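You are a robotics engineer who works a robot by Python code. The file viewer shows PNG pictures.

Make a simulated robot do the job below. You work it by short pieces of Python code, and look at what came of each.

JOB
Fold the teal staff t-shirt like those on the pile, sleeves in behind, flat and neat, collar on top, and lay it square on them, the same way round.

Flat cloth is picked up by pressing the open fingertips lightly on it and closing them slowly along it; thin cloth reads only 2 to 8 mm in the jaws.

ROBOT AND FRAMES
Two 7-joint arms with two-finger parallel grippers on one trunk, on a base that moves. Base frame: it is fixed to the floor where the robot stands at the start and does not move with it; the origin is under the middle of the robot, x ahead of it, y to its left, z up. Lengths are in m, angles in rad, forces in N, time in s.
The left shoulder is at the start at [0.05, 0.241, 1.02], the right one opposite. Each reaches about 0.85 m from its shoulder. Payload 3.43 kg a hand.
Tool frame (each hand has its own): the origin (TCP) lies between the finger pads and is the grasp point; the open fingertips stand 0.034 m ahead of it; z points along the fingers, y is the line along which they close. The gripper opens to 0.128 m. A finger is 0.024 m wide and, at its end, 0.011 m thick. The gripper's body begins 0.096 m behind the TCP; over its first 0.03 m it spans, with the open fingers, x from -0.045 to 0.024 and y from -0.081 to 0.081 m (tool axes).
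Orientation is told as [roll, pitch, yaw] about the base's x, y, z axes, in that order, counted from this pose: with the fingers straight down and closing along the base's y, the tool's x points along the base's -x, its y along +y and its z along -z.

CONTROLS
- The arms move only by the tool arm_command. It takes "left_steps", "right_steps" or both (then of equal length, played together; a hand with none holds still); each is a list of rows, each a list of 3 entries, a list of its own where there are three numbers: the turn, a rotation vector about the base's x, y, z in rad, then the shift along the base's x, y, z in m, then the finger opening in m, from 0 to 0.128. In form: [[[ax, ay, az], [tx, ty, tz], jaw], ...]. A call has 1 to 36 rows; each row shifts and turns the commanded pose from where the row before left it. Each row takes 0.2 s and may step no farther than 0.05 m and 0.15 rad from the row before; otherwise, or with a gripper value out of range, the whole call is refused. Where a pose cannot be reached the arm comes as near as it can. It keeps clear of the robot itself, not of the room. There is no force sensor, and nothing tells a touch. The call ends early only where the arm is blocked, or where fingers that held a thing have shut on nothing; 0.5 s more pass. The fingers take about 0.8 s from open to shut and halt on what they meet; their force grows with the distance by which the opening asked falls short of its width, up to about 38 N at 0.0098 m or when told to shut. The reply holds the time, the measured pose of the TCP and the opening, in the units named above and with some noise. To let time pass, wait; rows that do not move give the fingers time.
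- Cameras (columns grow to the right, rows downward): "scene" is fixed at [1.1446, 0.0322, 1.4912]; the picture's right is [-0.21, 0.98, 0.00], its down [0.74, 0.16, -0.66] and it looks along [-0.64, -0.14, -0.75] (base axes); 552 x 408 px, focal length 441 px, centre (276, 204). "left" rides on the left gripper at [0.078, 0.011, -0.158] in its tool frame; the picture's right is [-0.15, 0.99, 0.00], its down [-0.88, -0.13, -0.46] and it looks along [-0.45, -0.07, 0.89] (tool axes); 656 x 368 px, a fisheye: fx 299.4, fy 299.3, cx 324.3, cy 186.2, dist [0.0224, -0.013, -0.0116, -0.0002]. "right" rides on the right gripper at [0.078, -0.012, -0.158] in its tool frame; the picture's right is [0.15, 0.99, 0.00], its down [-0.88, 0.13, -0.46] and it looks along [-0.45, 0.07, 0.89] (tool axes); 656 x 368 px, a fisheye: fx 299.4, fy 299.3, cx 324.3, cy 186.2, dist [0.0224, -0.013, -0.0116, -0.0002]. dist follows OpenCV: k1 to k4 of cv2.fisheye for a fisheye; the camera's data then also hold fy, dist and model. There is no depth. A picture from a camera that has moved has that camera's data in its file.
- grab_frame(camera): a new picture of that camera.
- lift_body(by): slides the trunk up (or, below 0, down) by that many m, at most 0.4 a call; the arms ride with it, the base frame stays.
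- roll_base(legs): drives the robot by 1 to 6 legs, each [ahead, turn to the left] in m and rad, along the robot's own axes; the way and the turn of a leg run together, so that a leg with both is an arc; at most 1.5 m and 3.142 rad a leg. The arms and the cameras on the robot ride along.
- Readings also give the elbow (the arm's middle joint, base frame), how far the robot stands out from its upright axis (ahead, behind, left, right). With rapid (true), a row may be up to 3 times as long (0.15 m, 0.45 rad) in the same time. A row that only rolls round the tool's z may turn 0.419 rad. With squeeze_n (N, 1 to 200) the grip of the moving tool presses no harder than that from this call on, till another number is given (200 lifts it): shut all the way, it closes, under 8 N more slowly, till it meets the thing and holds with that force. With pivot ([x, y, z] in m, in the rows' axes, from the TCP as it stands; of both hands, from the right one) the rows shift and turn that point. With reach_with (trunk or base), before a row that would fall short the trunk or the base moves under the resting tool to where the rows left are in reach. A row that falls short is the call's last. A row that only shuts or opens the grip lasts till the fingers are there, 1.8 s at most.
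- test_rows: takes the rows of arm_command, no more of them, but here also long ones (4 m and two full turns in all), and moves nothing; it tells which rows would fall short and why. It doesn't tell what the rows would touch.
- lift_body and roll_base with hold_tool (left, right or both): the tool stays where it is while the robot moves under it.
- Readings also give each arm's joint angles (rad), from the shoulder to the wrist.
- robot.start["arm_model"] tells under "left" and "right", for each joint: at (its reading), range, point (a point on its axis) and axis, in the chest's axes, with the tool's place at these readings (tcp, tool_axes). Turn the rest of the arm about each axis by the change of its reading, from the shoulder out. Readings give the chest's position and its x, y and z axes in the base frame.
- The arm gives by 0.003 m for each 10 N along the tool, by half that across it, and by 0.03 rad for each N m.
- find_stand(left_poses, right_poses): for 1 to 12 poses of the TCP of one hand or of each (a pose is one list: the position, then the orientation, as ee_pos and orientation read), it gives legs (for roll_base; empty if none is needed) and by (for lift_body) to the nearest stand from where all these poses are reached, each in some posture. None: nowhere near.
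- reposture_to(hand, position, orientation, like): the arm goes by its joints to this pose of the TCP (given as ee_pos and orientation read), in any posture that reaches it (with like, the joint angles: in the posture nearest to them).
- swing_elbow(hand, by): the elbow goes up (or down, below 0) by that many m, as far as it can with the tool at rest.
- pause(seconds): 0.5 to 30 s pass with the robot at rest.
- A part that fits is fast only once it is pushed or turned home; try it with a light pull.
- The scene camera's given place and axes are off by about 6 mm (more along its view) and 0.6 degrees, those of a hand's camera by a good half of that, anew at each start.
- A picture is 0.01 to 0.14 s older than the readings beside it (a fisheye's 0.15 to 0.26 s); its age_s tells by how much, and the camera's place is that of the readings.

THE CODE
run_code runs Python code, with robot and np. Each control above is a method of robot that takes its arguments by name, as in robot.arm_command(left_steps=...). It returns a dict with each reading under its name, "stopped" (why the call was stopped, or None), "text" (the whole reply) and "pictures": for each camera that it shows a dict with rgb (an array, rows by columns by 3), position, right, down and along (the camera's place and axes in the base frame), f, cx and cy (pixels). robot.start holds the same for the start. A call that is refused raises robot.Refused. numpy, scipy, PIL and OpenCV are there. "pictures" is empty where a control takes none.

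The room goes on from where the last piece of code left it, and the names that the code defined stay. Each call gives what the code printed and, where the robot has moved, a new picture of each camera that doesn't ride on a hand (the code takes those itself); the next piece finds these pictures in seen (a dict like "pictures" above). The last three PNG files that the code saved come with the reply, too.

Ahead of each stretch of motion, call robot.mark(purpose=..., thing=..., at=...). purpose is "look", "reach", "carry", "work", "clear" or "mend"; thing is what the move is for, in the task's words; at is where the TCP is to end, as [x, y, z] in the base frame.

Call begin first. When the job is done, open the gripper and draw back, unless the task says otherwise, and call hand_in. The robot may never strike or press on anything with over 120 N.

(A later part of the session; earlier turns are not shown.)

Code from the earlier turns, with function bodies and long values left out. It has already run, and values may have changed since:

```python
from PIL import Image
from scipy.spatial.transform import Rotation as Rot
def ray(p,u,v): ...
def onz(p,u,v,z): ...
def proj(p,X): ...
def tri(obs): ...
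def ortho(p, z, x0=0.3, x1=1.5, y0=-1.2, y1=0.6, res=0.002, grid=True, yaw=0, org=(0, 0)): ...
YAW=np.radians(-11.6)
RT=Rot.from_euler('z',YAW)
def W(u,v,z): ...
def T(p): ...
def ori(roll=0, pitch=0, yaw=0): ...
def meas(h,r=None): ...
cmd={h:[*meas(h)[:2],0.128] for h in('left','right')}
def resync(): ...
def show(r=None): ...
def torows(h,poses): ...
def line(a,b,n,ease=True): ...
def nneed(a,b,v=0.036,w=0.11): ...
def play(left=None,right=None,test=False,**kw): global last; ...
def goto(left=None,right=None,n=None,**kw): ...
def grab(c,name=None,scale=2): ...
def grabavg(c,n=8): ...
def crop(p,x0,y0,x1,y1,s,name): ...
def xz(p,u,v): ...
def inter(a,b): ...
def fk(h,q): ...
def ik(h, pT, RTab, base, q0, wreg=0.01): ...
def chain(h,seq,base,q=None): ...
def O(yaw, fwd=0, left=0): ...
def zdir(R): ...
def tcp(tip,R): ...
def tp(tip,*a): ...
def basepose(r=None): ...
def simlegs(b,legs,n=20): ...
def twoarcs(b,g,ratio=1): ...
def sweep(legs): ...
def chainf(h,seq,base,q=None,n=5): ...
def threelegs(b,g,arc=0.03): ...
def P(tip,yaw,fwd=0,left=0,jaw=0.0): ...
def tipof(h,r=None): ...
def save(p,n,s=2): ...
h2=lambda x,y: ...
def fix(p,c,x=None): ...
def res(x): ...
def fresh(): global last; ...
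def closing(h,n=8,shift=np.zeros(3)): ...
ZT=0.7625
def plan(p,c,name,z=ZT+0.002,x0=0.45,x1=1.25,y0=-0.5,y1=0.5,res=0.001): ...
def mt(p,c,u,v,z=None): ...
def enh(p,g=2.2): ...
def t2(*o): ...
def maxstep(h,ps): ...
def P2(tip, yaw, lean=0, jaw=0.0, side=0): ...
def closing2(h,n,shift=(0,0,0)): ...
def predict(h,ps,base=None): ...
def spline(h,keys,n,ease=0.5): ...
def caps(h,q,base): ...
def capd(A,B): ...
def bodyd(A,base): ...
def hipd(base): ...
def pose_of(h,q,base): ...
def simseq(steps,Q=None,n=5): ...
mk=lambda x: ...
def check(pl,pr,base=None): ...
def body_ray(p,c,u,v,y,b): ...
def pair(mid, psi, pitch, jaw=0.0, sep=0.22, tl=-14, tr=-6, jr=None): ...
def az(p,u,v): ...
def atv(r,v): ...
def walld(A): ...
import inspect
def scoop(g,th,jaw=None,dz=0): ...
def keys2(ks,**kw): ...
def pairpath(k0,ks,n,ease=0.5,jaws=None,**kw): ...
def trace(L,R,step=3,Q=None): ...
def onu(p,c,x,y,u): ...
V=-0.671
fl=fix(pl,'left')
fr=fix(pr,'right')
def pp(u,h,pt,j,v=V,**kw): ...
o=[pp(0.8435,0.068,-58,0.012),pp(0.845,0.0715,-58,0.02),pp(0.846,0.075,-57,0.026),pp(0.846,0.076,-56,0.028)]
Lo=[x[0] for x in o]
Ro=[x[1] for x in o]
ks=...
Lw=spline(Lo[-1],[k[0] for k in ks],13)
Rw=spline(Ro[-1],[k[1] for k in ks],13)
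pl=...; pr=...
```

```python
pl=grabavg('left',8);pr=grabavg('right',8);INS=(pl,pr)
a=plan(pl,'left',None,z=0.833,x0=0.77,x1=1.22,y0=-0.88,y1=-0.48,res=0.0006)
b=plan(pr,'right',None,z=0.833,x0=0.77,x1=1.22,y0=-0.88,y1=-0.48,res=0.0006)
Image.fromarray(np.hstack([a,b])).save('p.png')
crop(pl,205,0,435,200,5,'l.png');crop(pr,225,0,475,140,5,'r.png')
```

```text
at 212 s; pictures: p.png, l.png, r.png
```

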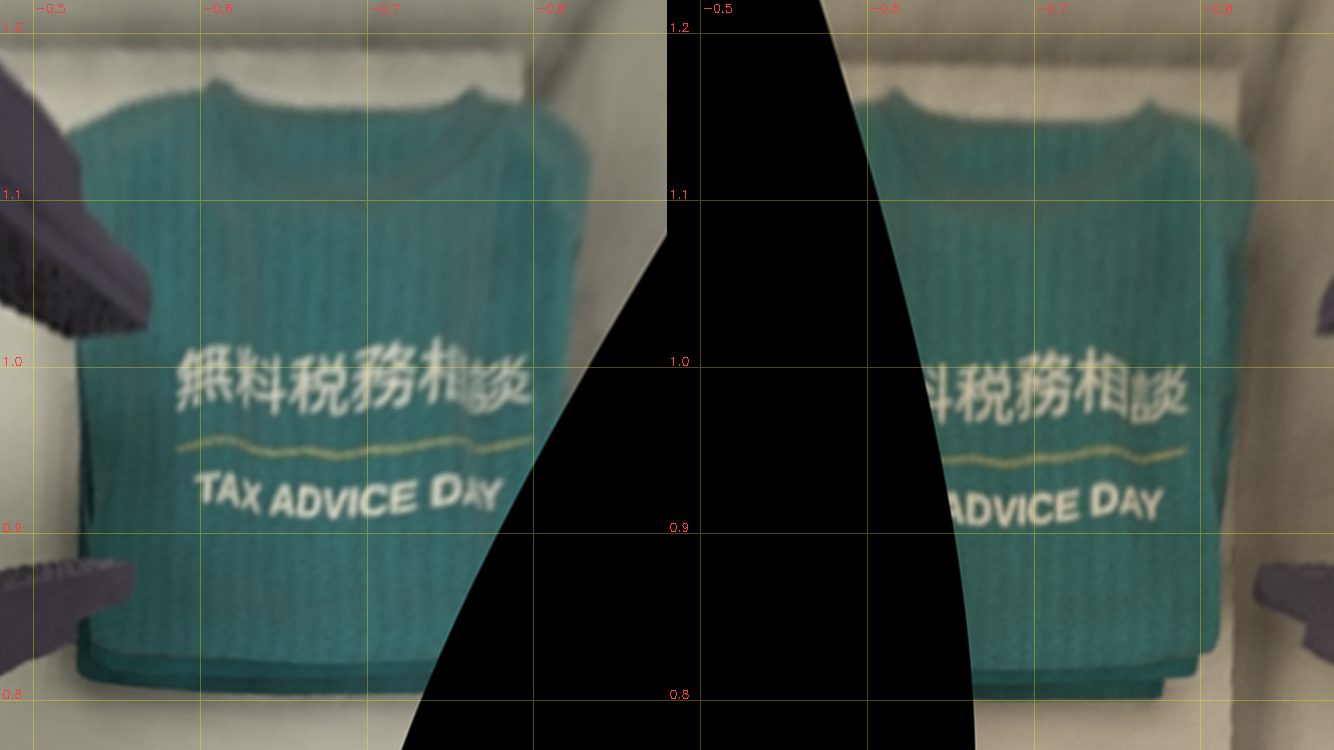

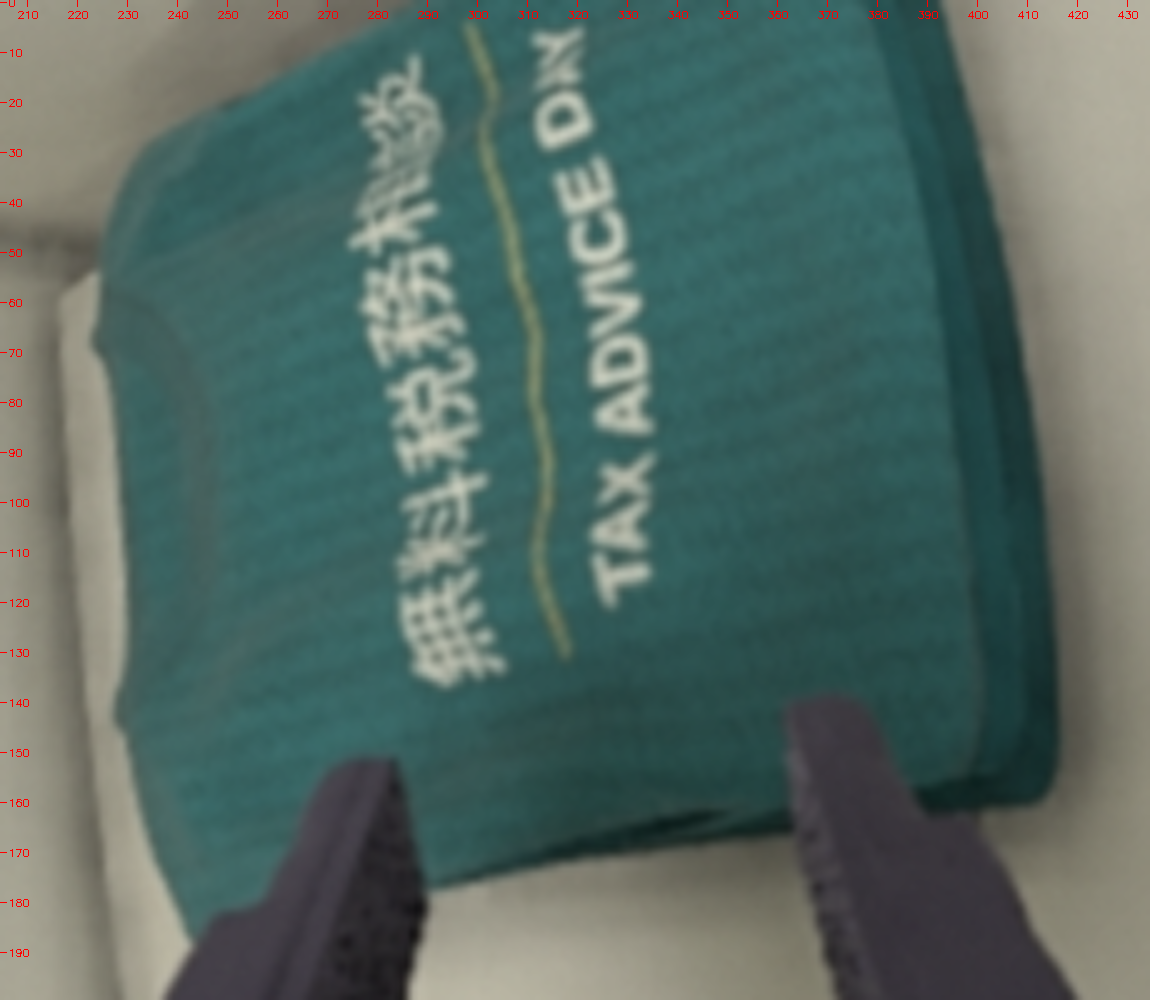

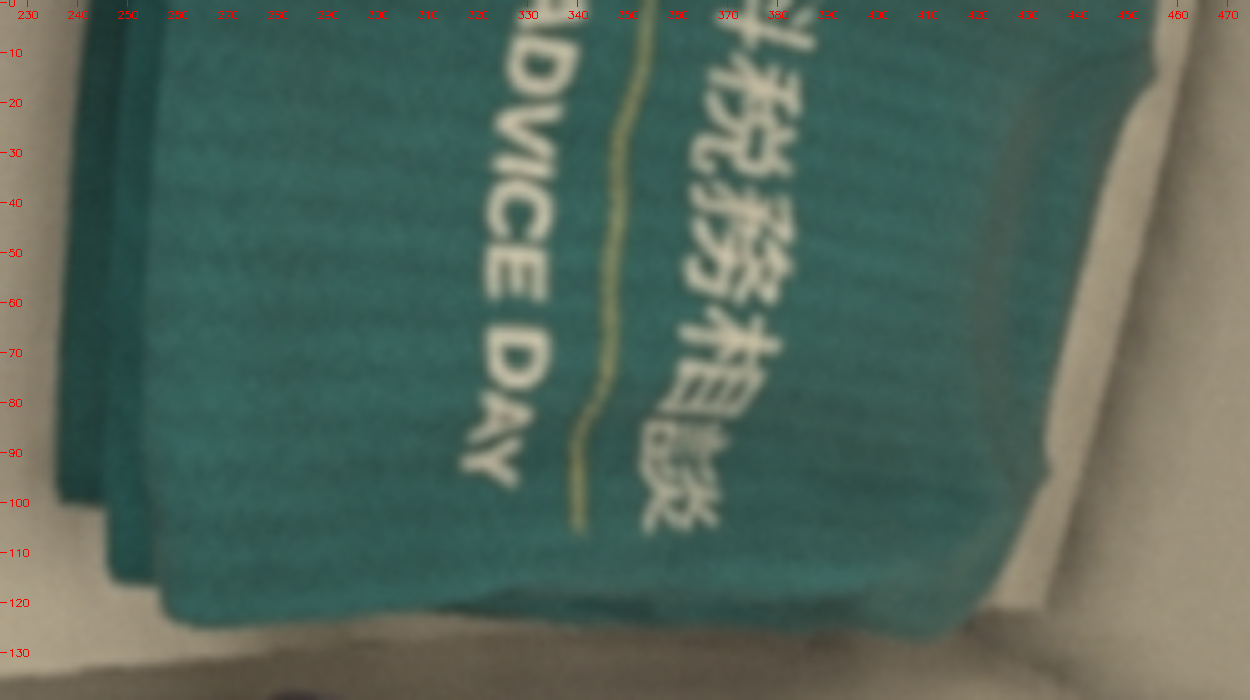

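```python
fl=fix(pl,'left');fr=fix(pr,'right')
for nm,a_,b_ in(('neck tip L',(227.5,143),(456,14)),('neck tip R',(222.5,67),(434.5,94)),('line end R',(298.5,5),(340,106)),('V',(326,66),(331,26)),('D of DAY',(316.5,24),(328,71)),('E',(321,37),(328,54)),('D',(328,73.5),(332.5,12)),('collar low',(245,92),(422,58))):
    print(nm,end=' ');t2((fl,*a_),(fr,*b_))
import cv2
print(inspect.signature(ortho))
zs=np.arange(0.812,0.872,0.002);cost=[]
def og(f,z):
    im=ortho(f,z,x0=0.80,x1=1.18,y0=-0.85,y1=-0.5,res=0.001,yaw=YAW,**({'grid':False} if 'grid' in inspect.signature(ortho).parameters else {}))
    g=im[...,1].astype(np.float32);return cv2.GaussianBlur(g,(0,0),1)-cv2.GaussianBlur(g,(0,0),5),g>5
for z in zs:
    (A,ma),(B,mb)=og(fl,z),og(fr,z);w=lambda x:cv2.GaussianBlur(x,(0,0),sigmaX=7,sigmaY=14)
    cost.append(np.where(ma&mb,w(A*B)/np.sqrt(w(A*A)*w(B*B)+1e-6),-1))
cost=np.array(cost);Z=zs[cost.argmax(0)];C=cost.max(0)
np.set_printoptions(linewidth=200)
print('v   ',np.round(-0.5-np.arange(120,320,15)*0.001,3))
for r_ in range(30,360,30): print(round(1.18-r_*0.001,2),[int(round((Z[r_,c]-0.815)*1000)) if C[r_,c]>0.55 else None for c in range(120,320,15)])
```

```text
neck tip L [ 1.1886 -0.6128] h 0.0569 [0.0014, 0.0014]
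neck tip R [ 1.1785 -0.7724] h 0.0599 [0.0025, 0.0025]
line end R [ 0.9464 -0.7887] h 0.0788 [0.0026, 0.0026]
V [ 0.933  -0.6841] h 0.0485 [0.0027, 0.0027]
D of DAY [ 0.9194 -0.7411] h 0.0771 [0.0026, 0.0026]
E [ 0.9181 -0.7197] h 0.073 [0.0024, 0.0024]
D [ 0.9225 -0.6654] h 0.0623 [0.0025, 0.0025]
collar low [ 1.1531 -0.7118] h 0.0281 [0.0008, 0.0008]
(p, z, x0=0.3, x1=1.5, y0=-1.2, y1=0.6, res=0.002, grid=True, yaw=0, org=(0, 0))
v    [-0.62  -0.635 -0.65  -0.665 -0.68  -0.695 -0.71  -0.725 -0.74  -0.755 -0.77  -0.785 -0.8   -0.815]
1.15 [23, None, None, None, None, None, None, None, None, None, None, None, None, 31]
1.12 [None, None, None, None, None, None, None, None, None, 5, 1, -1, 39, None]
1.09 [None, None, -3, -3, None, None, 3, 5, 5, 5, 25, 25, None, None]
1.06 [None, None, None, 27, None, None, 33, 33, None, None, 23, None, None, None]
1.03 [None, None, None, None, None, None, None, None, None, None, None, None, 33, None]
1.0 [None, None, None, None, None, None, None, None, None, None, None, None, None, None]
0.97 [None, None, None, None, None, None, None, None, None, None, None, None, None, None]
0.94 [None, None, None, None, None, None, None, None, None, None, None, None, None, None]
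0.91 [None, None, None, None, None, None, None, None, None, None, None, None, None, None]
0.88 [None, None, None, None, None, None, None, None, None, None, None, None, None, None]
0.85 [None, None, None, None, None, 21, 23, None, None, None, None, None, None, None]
at 212 s; pictures: none, as the robot has not moved
```

```python
def camof(p,c='left'):
    R=RT.inv()*p[1];return T(p[0])+R.apply([0.078,0.011,-0.158]),R
def pix(p,X):
    C,R=camof(p);d=R.inv().apply(np.array(X)-C);r=np.array([-0.15,0.99,0]);dn=np.array([-0.88,-0.13,-0.46]);al=np.array([-0.45,-0.07,0.89])
    x,y,z=d@r,d@dn,d@al;th=np.arctan2(np.hypot(x,y),z);return (324+299*th*x/np.hypot(x,y)).round(),(186+299*th*y/np.hypot(x,y)).round()
for tip,pt,tl in(((0.84,-0.36,0.13),-33,-45),((0.82,-0.38,0.13),-35,-42),((0.86,-0.36,0.12),-30,-50)):
    g=pair((tip[0],tip[1]-0.11,ZT+tip[2]),90,pt,0.09,tl=tl)[0]
    print(tip,pt,tl,'cam',camof(g)[0].round(2),[pix(g,X) for X in((0.825,-0.535,0.82),(1.0,-0.535,0.82),(1.15,-0.535,0.82),(1.15,-0.82,0.83),(1.0,-0.535,0.76))])
    Lg=spline('left',[g],9);check(Lg,None)
```

```text
(0.84, -0.36, 0.13) -33 -45 cam [ 0.91 -0.39  0.77] [(np.float64(479.0), np.float64(558.0)), (np.float64(42.0), np.float64(647.0)), (np.float64(-175.0), np.float64(497.0)), (np.float64(70.0), np.float64(716.0)), (np.float64(41.0), np.float64(761.0))]
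err 0.000 arms 0.119 wall 0.031 (row 0) body 0.105 qL [ 1.44  1.18 -1.72  2.43 -2.47  0.67  0.11] qR [ 1.37  1.12 -0.96  1.92 -1.83  1.52 -1.12] elR [ 0.42 -0.86  1.1 ]
every row is in reach
(0.82, -0.38, 0.13) -35 -42 cam [ 0.89 -0.41  0.77] [(np.float64(450.0), np.float64(551.0)), (np.float64(-5.0), np.float64(619.0)), (np.float64(-194.0), np.float64(476.0)), (np.float64(60.0), np.float64(707.0)), (np.float64(-16.0), np.float64(734.0))]
err 0.002 arms 0.117 wall 0.031 (row 0) body 0.088 qL [ 1.51  1.04 -1.8   2.48 -2.62  0.86  0.32] qR [ 1.37  1.12 -0.96  1.92 -1.83  1.52 -1.12] elR [ 0.42 -0.86  1.1 ]
every row is in reach
(0.86, -0.36, 0.12) -30 -50 cam [ 0.92 -0.4   0.76] [(np.float64(500.0), np.float64(546.0)), (np.float64(48.0), np.float64(632.0)), (np.float64(-171.0), np.float64(468.0)), (np.float64(55.0), np.float64(715.0)), (np.float64(23.0), np.float64(744.0))]
err 0.000 arms 0.120 wall 0.031 (row 0) body 0.119 qL [ 1.43  1.21 -1.75  2.29 -2.3   0.45 -0.08] qR [ 1.37  1.12 -0.96  1.92 -1.83  1.52 -1.12] elR [ 0.42 -0.86  1.1 ]
every row is in reach
at 212 s; pictures: scene
```

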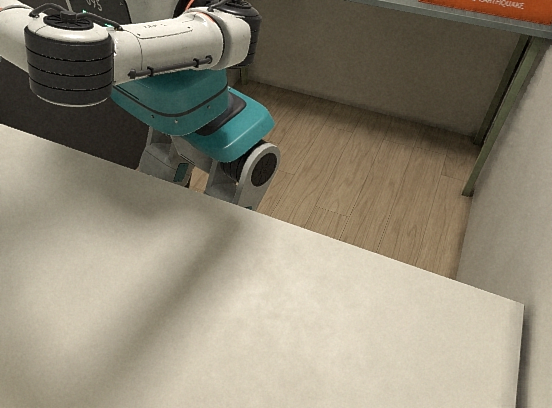

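```python
R0=Rot.from_euler('y',np.pi)
def camof(p,c='left'):
    R=RT.inv()*p[1]*R0;return T(p[0])+R.apply([0.078,0.011,-0.158]),R
print(camof(cmd['left'])[0],T(pl['position']))
for tip,pt,tl in(((0.84,-0.36,0.13),-33,-45),((0.86,-0.40,0.14),-33,-38),((0.88,-0.38,0.11),-30,-45)):
    g=pair((tip[0],tip[1]-0.11,ZT+tip[2]),90,pt,0.09,tl=tl)[0]
    print(tip,pt,tl,'cam',camof(g)[0].round(2),[tuple(map(int,pix(g,X))) for X in((0.825,-0.535,0.82),(1.0,-0.535,0.82),(1.15,-0.535,0.82),(1.15,-0.82,0.83),(1.0,-0.535,0.76))])
    Lg=spline('left',[g],9);check(Lg,None)
```

```text
[ 0.69304779 -0.5215493   1.17009308] [ 0.69237877 -0.51938625  1.1699    ]
(0.84, -0.36, 0.13) -33 -45 cam [ 0.73 -0.28  1.05] [(359, 32), (257, 97), (204, 137), (214, 26), (287, 111)]
err 0.000 arms 0.119 wall 0.031 (row 0) body 0.105 qL [ 1.44  1.18 -1.72  2.43 -2.47  0.67  0.11] qR [ 1.37  1.12 -0.96  1.92 -1.83  1.52 -1.12] elR [ 0.42 -0.86  1.1 ]
every row is in reach
(0.86, -0.4, 0.14) -33 -38 cam [ 0.74 -0.34  1.06] [(386, 39), (269, 99), (210, 136), (213, 11), (299, 111)]
err 0.000 arms 0.114 wall 0.031 (row 0) body 0.119 qL [ 1.5   0.92 -1.65  2.33 -2.38  0.94  0.2 ] qR [ 1.37  1.12 -0.96  1.92 -1.83  1.52 -1.12] elR [ 0.42 -0.86  1.1 ]
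every row is in reach
(0.88, -0.38, 0.11) -30 -45 cam [ 0.78 -0.3   1.03] [(383, 19), (260, 89), (197, 133), (210, 15), (291, 106)]
err 0.000 arms 0.117 wall 0.031 (row 0) body 0.121 qL [ 1.38  1.07 -1.66  2.23 -2.32  0.61 -0.02] qR [ 1.37  1.12 -0.96  1.92 -1.83  1.52 -1.12] elR [ 0.42 -0.86  1.1 ]
every row is in reach
at 212 s; pictures: scene
```

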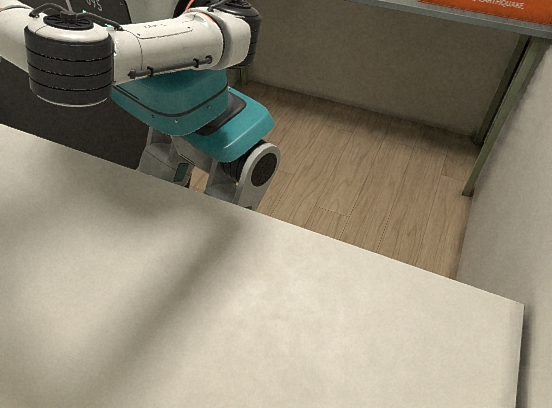

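```python
g=pair((0.88,-0.38-0.11,ZT+0.125),90,-32,0.09,tl=-44)[0]
Lg=spline('left',[g],9)
if check(Lg,None):
    robot.mark(purpose='clear',thing='folded teal staff t-shirt on the pile',at=list(map(float,g[0])))
    play(Lg,None);show()
    pl=grabavg('left',8);SIDE=pl
    save(pl,'l.png');crop(pl,170,0,420,175,5,'c.png')
    plan(pl,'left','p.png',z=0.835,x0=0.75,x1=1.25,y0=-0.90,y1=-0.42,res=0.0007)
```

```text
err 0.000 arms 0.117 wall 0.031 (row 0) body 0.120 qL [ 1.4   1.07 -1.63  2.26 -2.34  0.67  0.  ] qR [ 1.37  1.12 -0.96  1.92 -1.83  1.52 -1.12] elR [ 0.42 -0.86  1.1 ]
every row is in reach
left T [ 0.8673 -0.355   0.9078] rpy [-41.3  36.1  62.5] gap 0.0902 err [ 0.0005  0.0013 -0.0004] elbow [0.74 0.1  1.11] q [1.567, 1.059, -1.829, 2.25, -2.381, 0.599, 0.096]
right T [ 0.7966 -0.7695  1.0306] rpy [ 33.2  -3.4 -92.3] gap 0.0497 err [ 0.0001  0.0001 -0.0003] elbow [ 0.42 -0.86  1.1 ] q [1.398, 1.131, -0.997, 1.923, -1.817, 1.497, -1.121]
base [ 0.385 -0.315] -17.2 chest [0.3108, -0.3836, 1.1196] out [0.58, 0.28, 0.56, 0.58] clock 214.4 stopped None
at 214 s; pictures: scene, l.png, c.png, p.png
```

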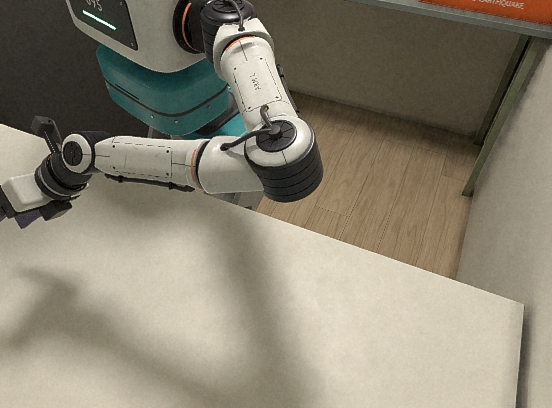

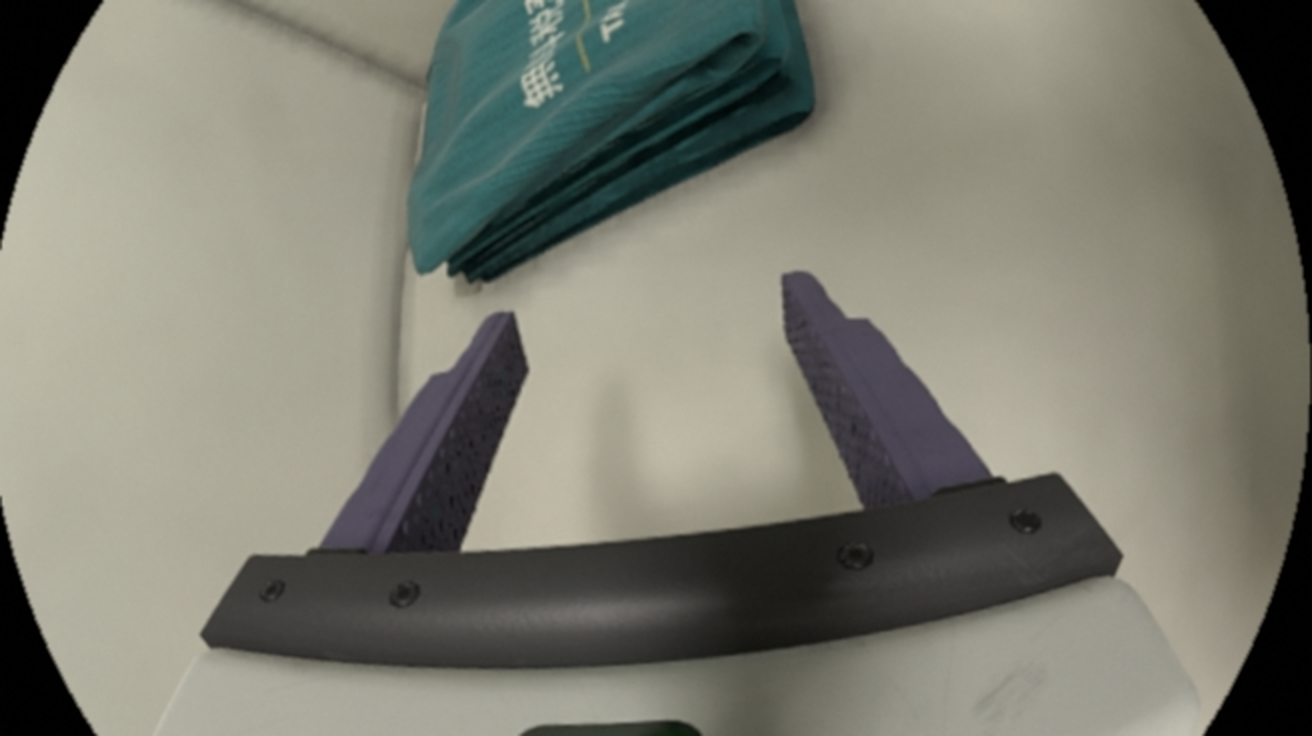

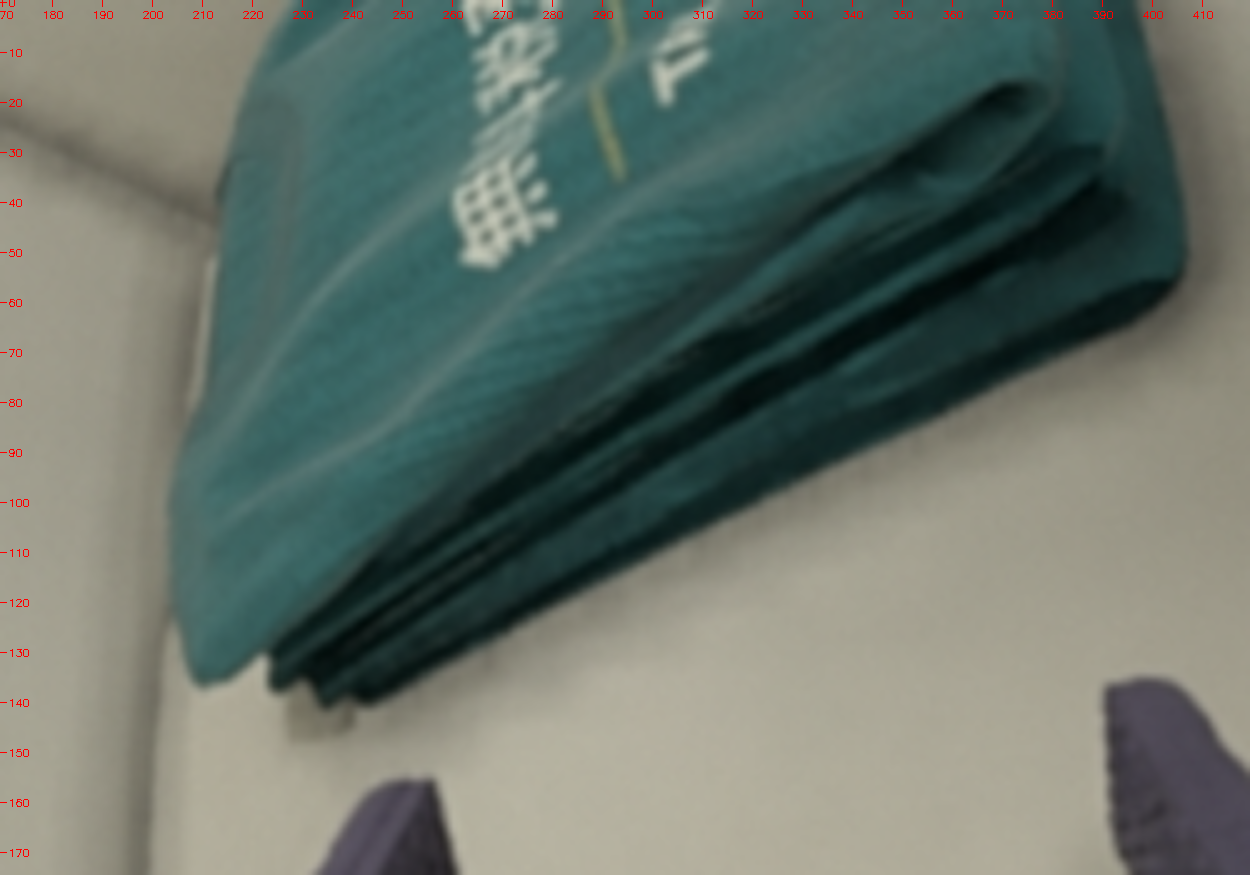

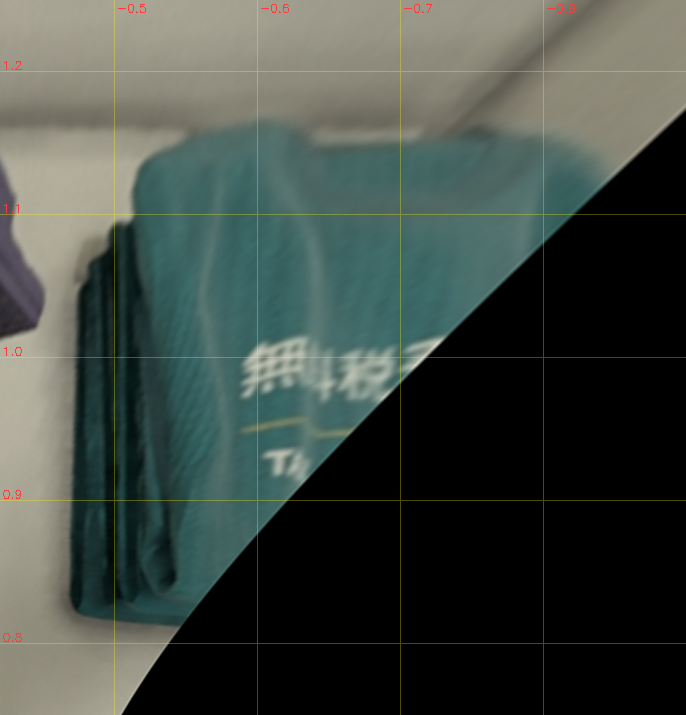

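```python
fa=fix(INS[0],'left');fb=fix(SIDE,'left')
for nm,a_,b_ in(('line end L',(317.5,131),(294,35)),('line ridge',(312,110),(288.5,17)),('T foot',(334,116),(310,12)),('near L corner top',(397,154),(377,19))):
    print(nm,end=' ');t2((fa,*a_),(fb,*b_))
print('left shoulder',[mt(SIDE,'left',211,136,z) for z in(0.82,0.83)],'pile corner',mt(SIDE,'left',225,137,0.805))
show()
```

```text
line end L [ 0.9463 -0.5844] h 0.0762 [0.0007, 0.0007]
line ridge [ 0.9458 -0.6137] h 0.0843 [0.0001, 0.0001]
T foot [ 0.9128 -0.5976] h 0.0816 [0.0002, 0.0002]
near L corner top [ 0.8378 -0.5357] h 0.0702 [0.001, 0.001]
left shoulder [array([ 1.1551, -0.5328,  0.82  ]), array([ 1.1378, -0.5223,  0.83  ])] pile corner [ 1.1356 -0.5272  0.805 ]
left T [ 0.8673 -0.355   0.9078] rpy [-41.3  36.1  62.5] gap 0.0902 err [ 0.0005  0.0013 -0.0004] elbow [0.74 0.1  1.11] q [1.567, 1.059, -1.829, 2.25, -2.381, 0.599, 0.096]
right T [ 0.7966 -0.7695  1.0306] rpy [ 33.2  -3.4 -92.3] gap 0.0497 err [ 0.0001  0.0001 -0.0003] elbow [ 0.42 -0.86  1.1 ] q [1.398, 1.131, -0.997, 1.923, -1.817, 1.497, -1.121]
base [ 0.385 -0.315] -17.2 chest [0.3108, -0.3836, 1.1196] out [0.58, 0.28, 0.56, 0.58] clock 214.4 stopped None
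at 214 s; pictures: none, as the robot has not moved
```

Request:
hand_in()

```text
Handed in.
```

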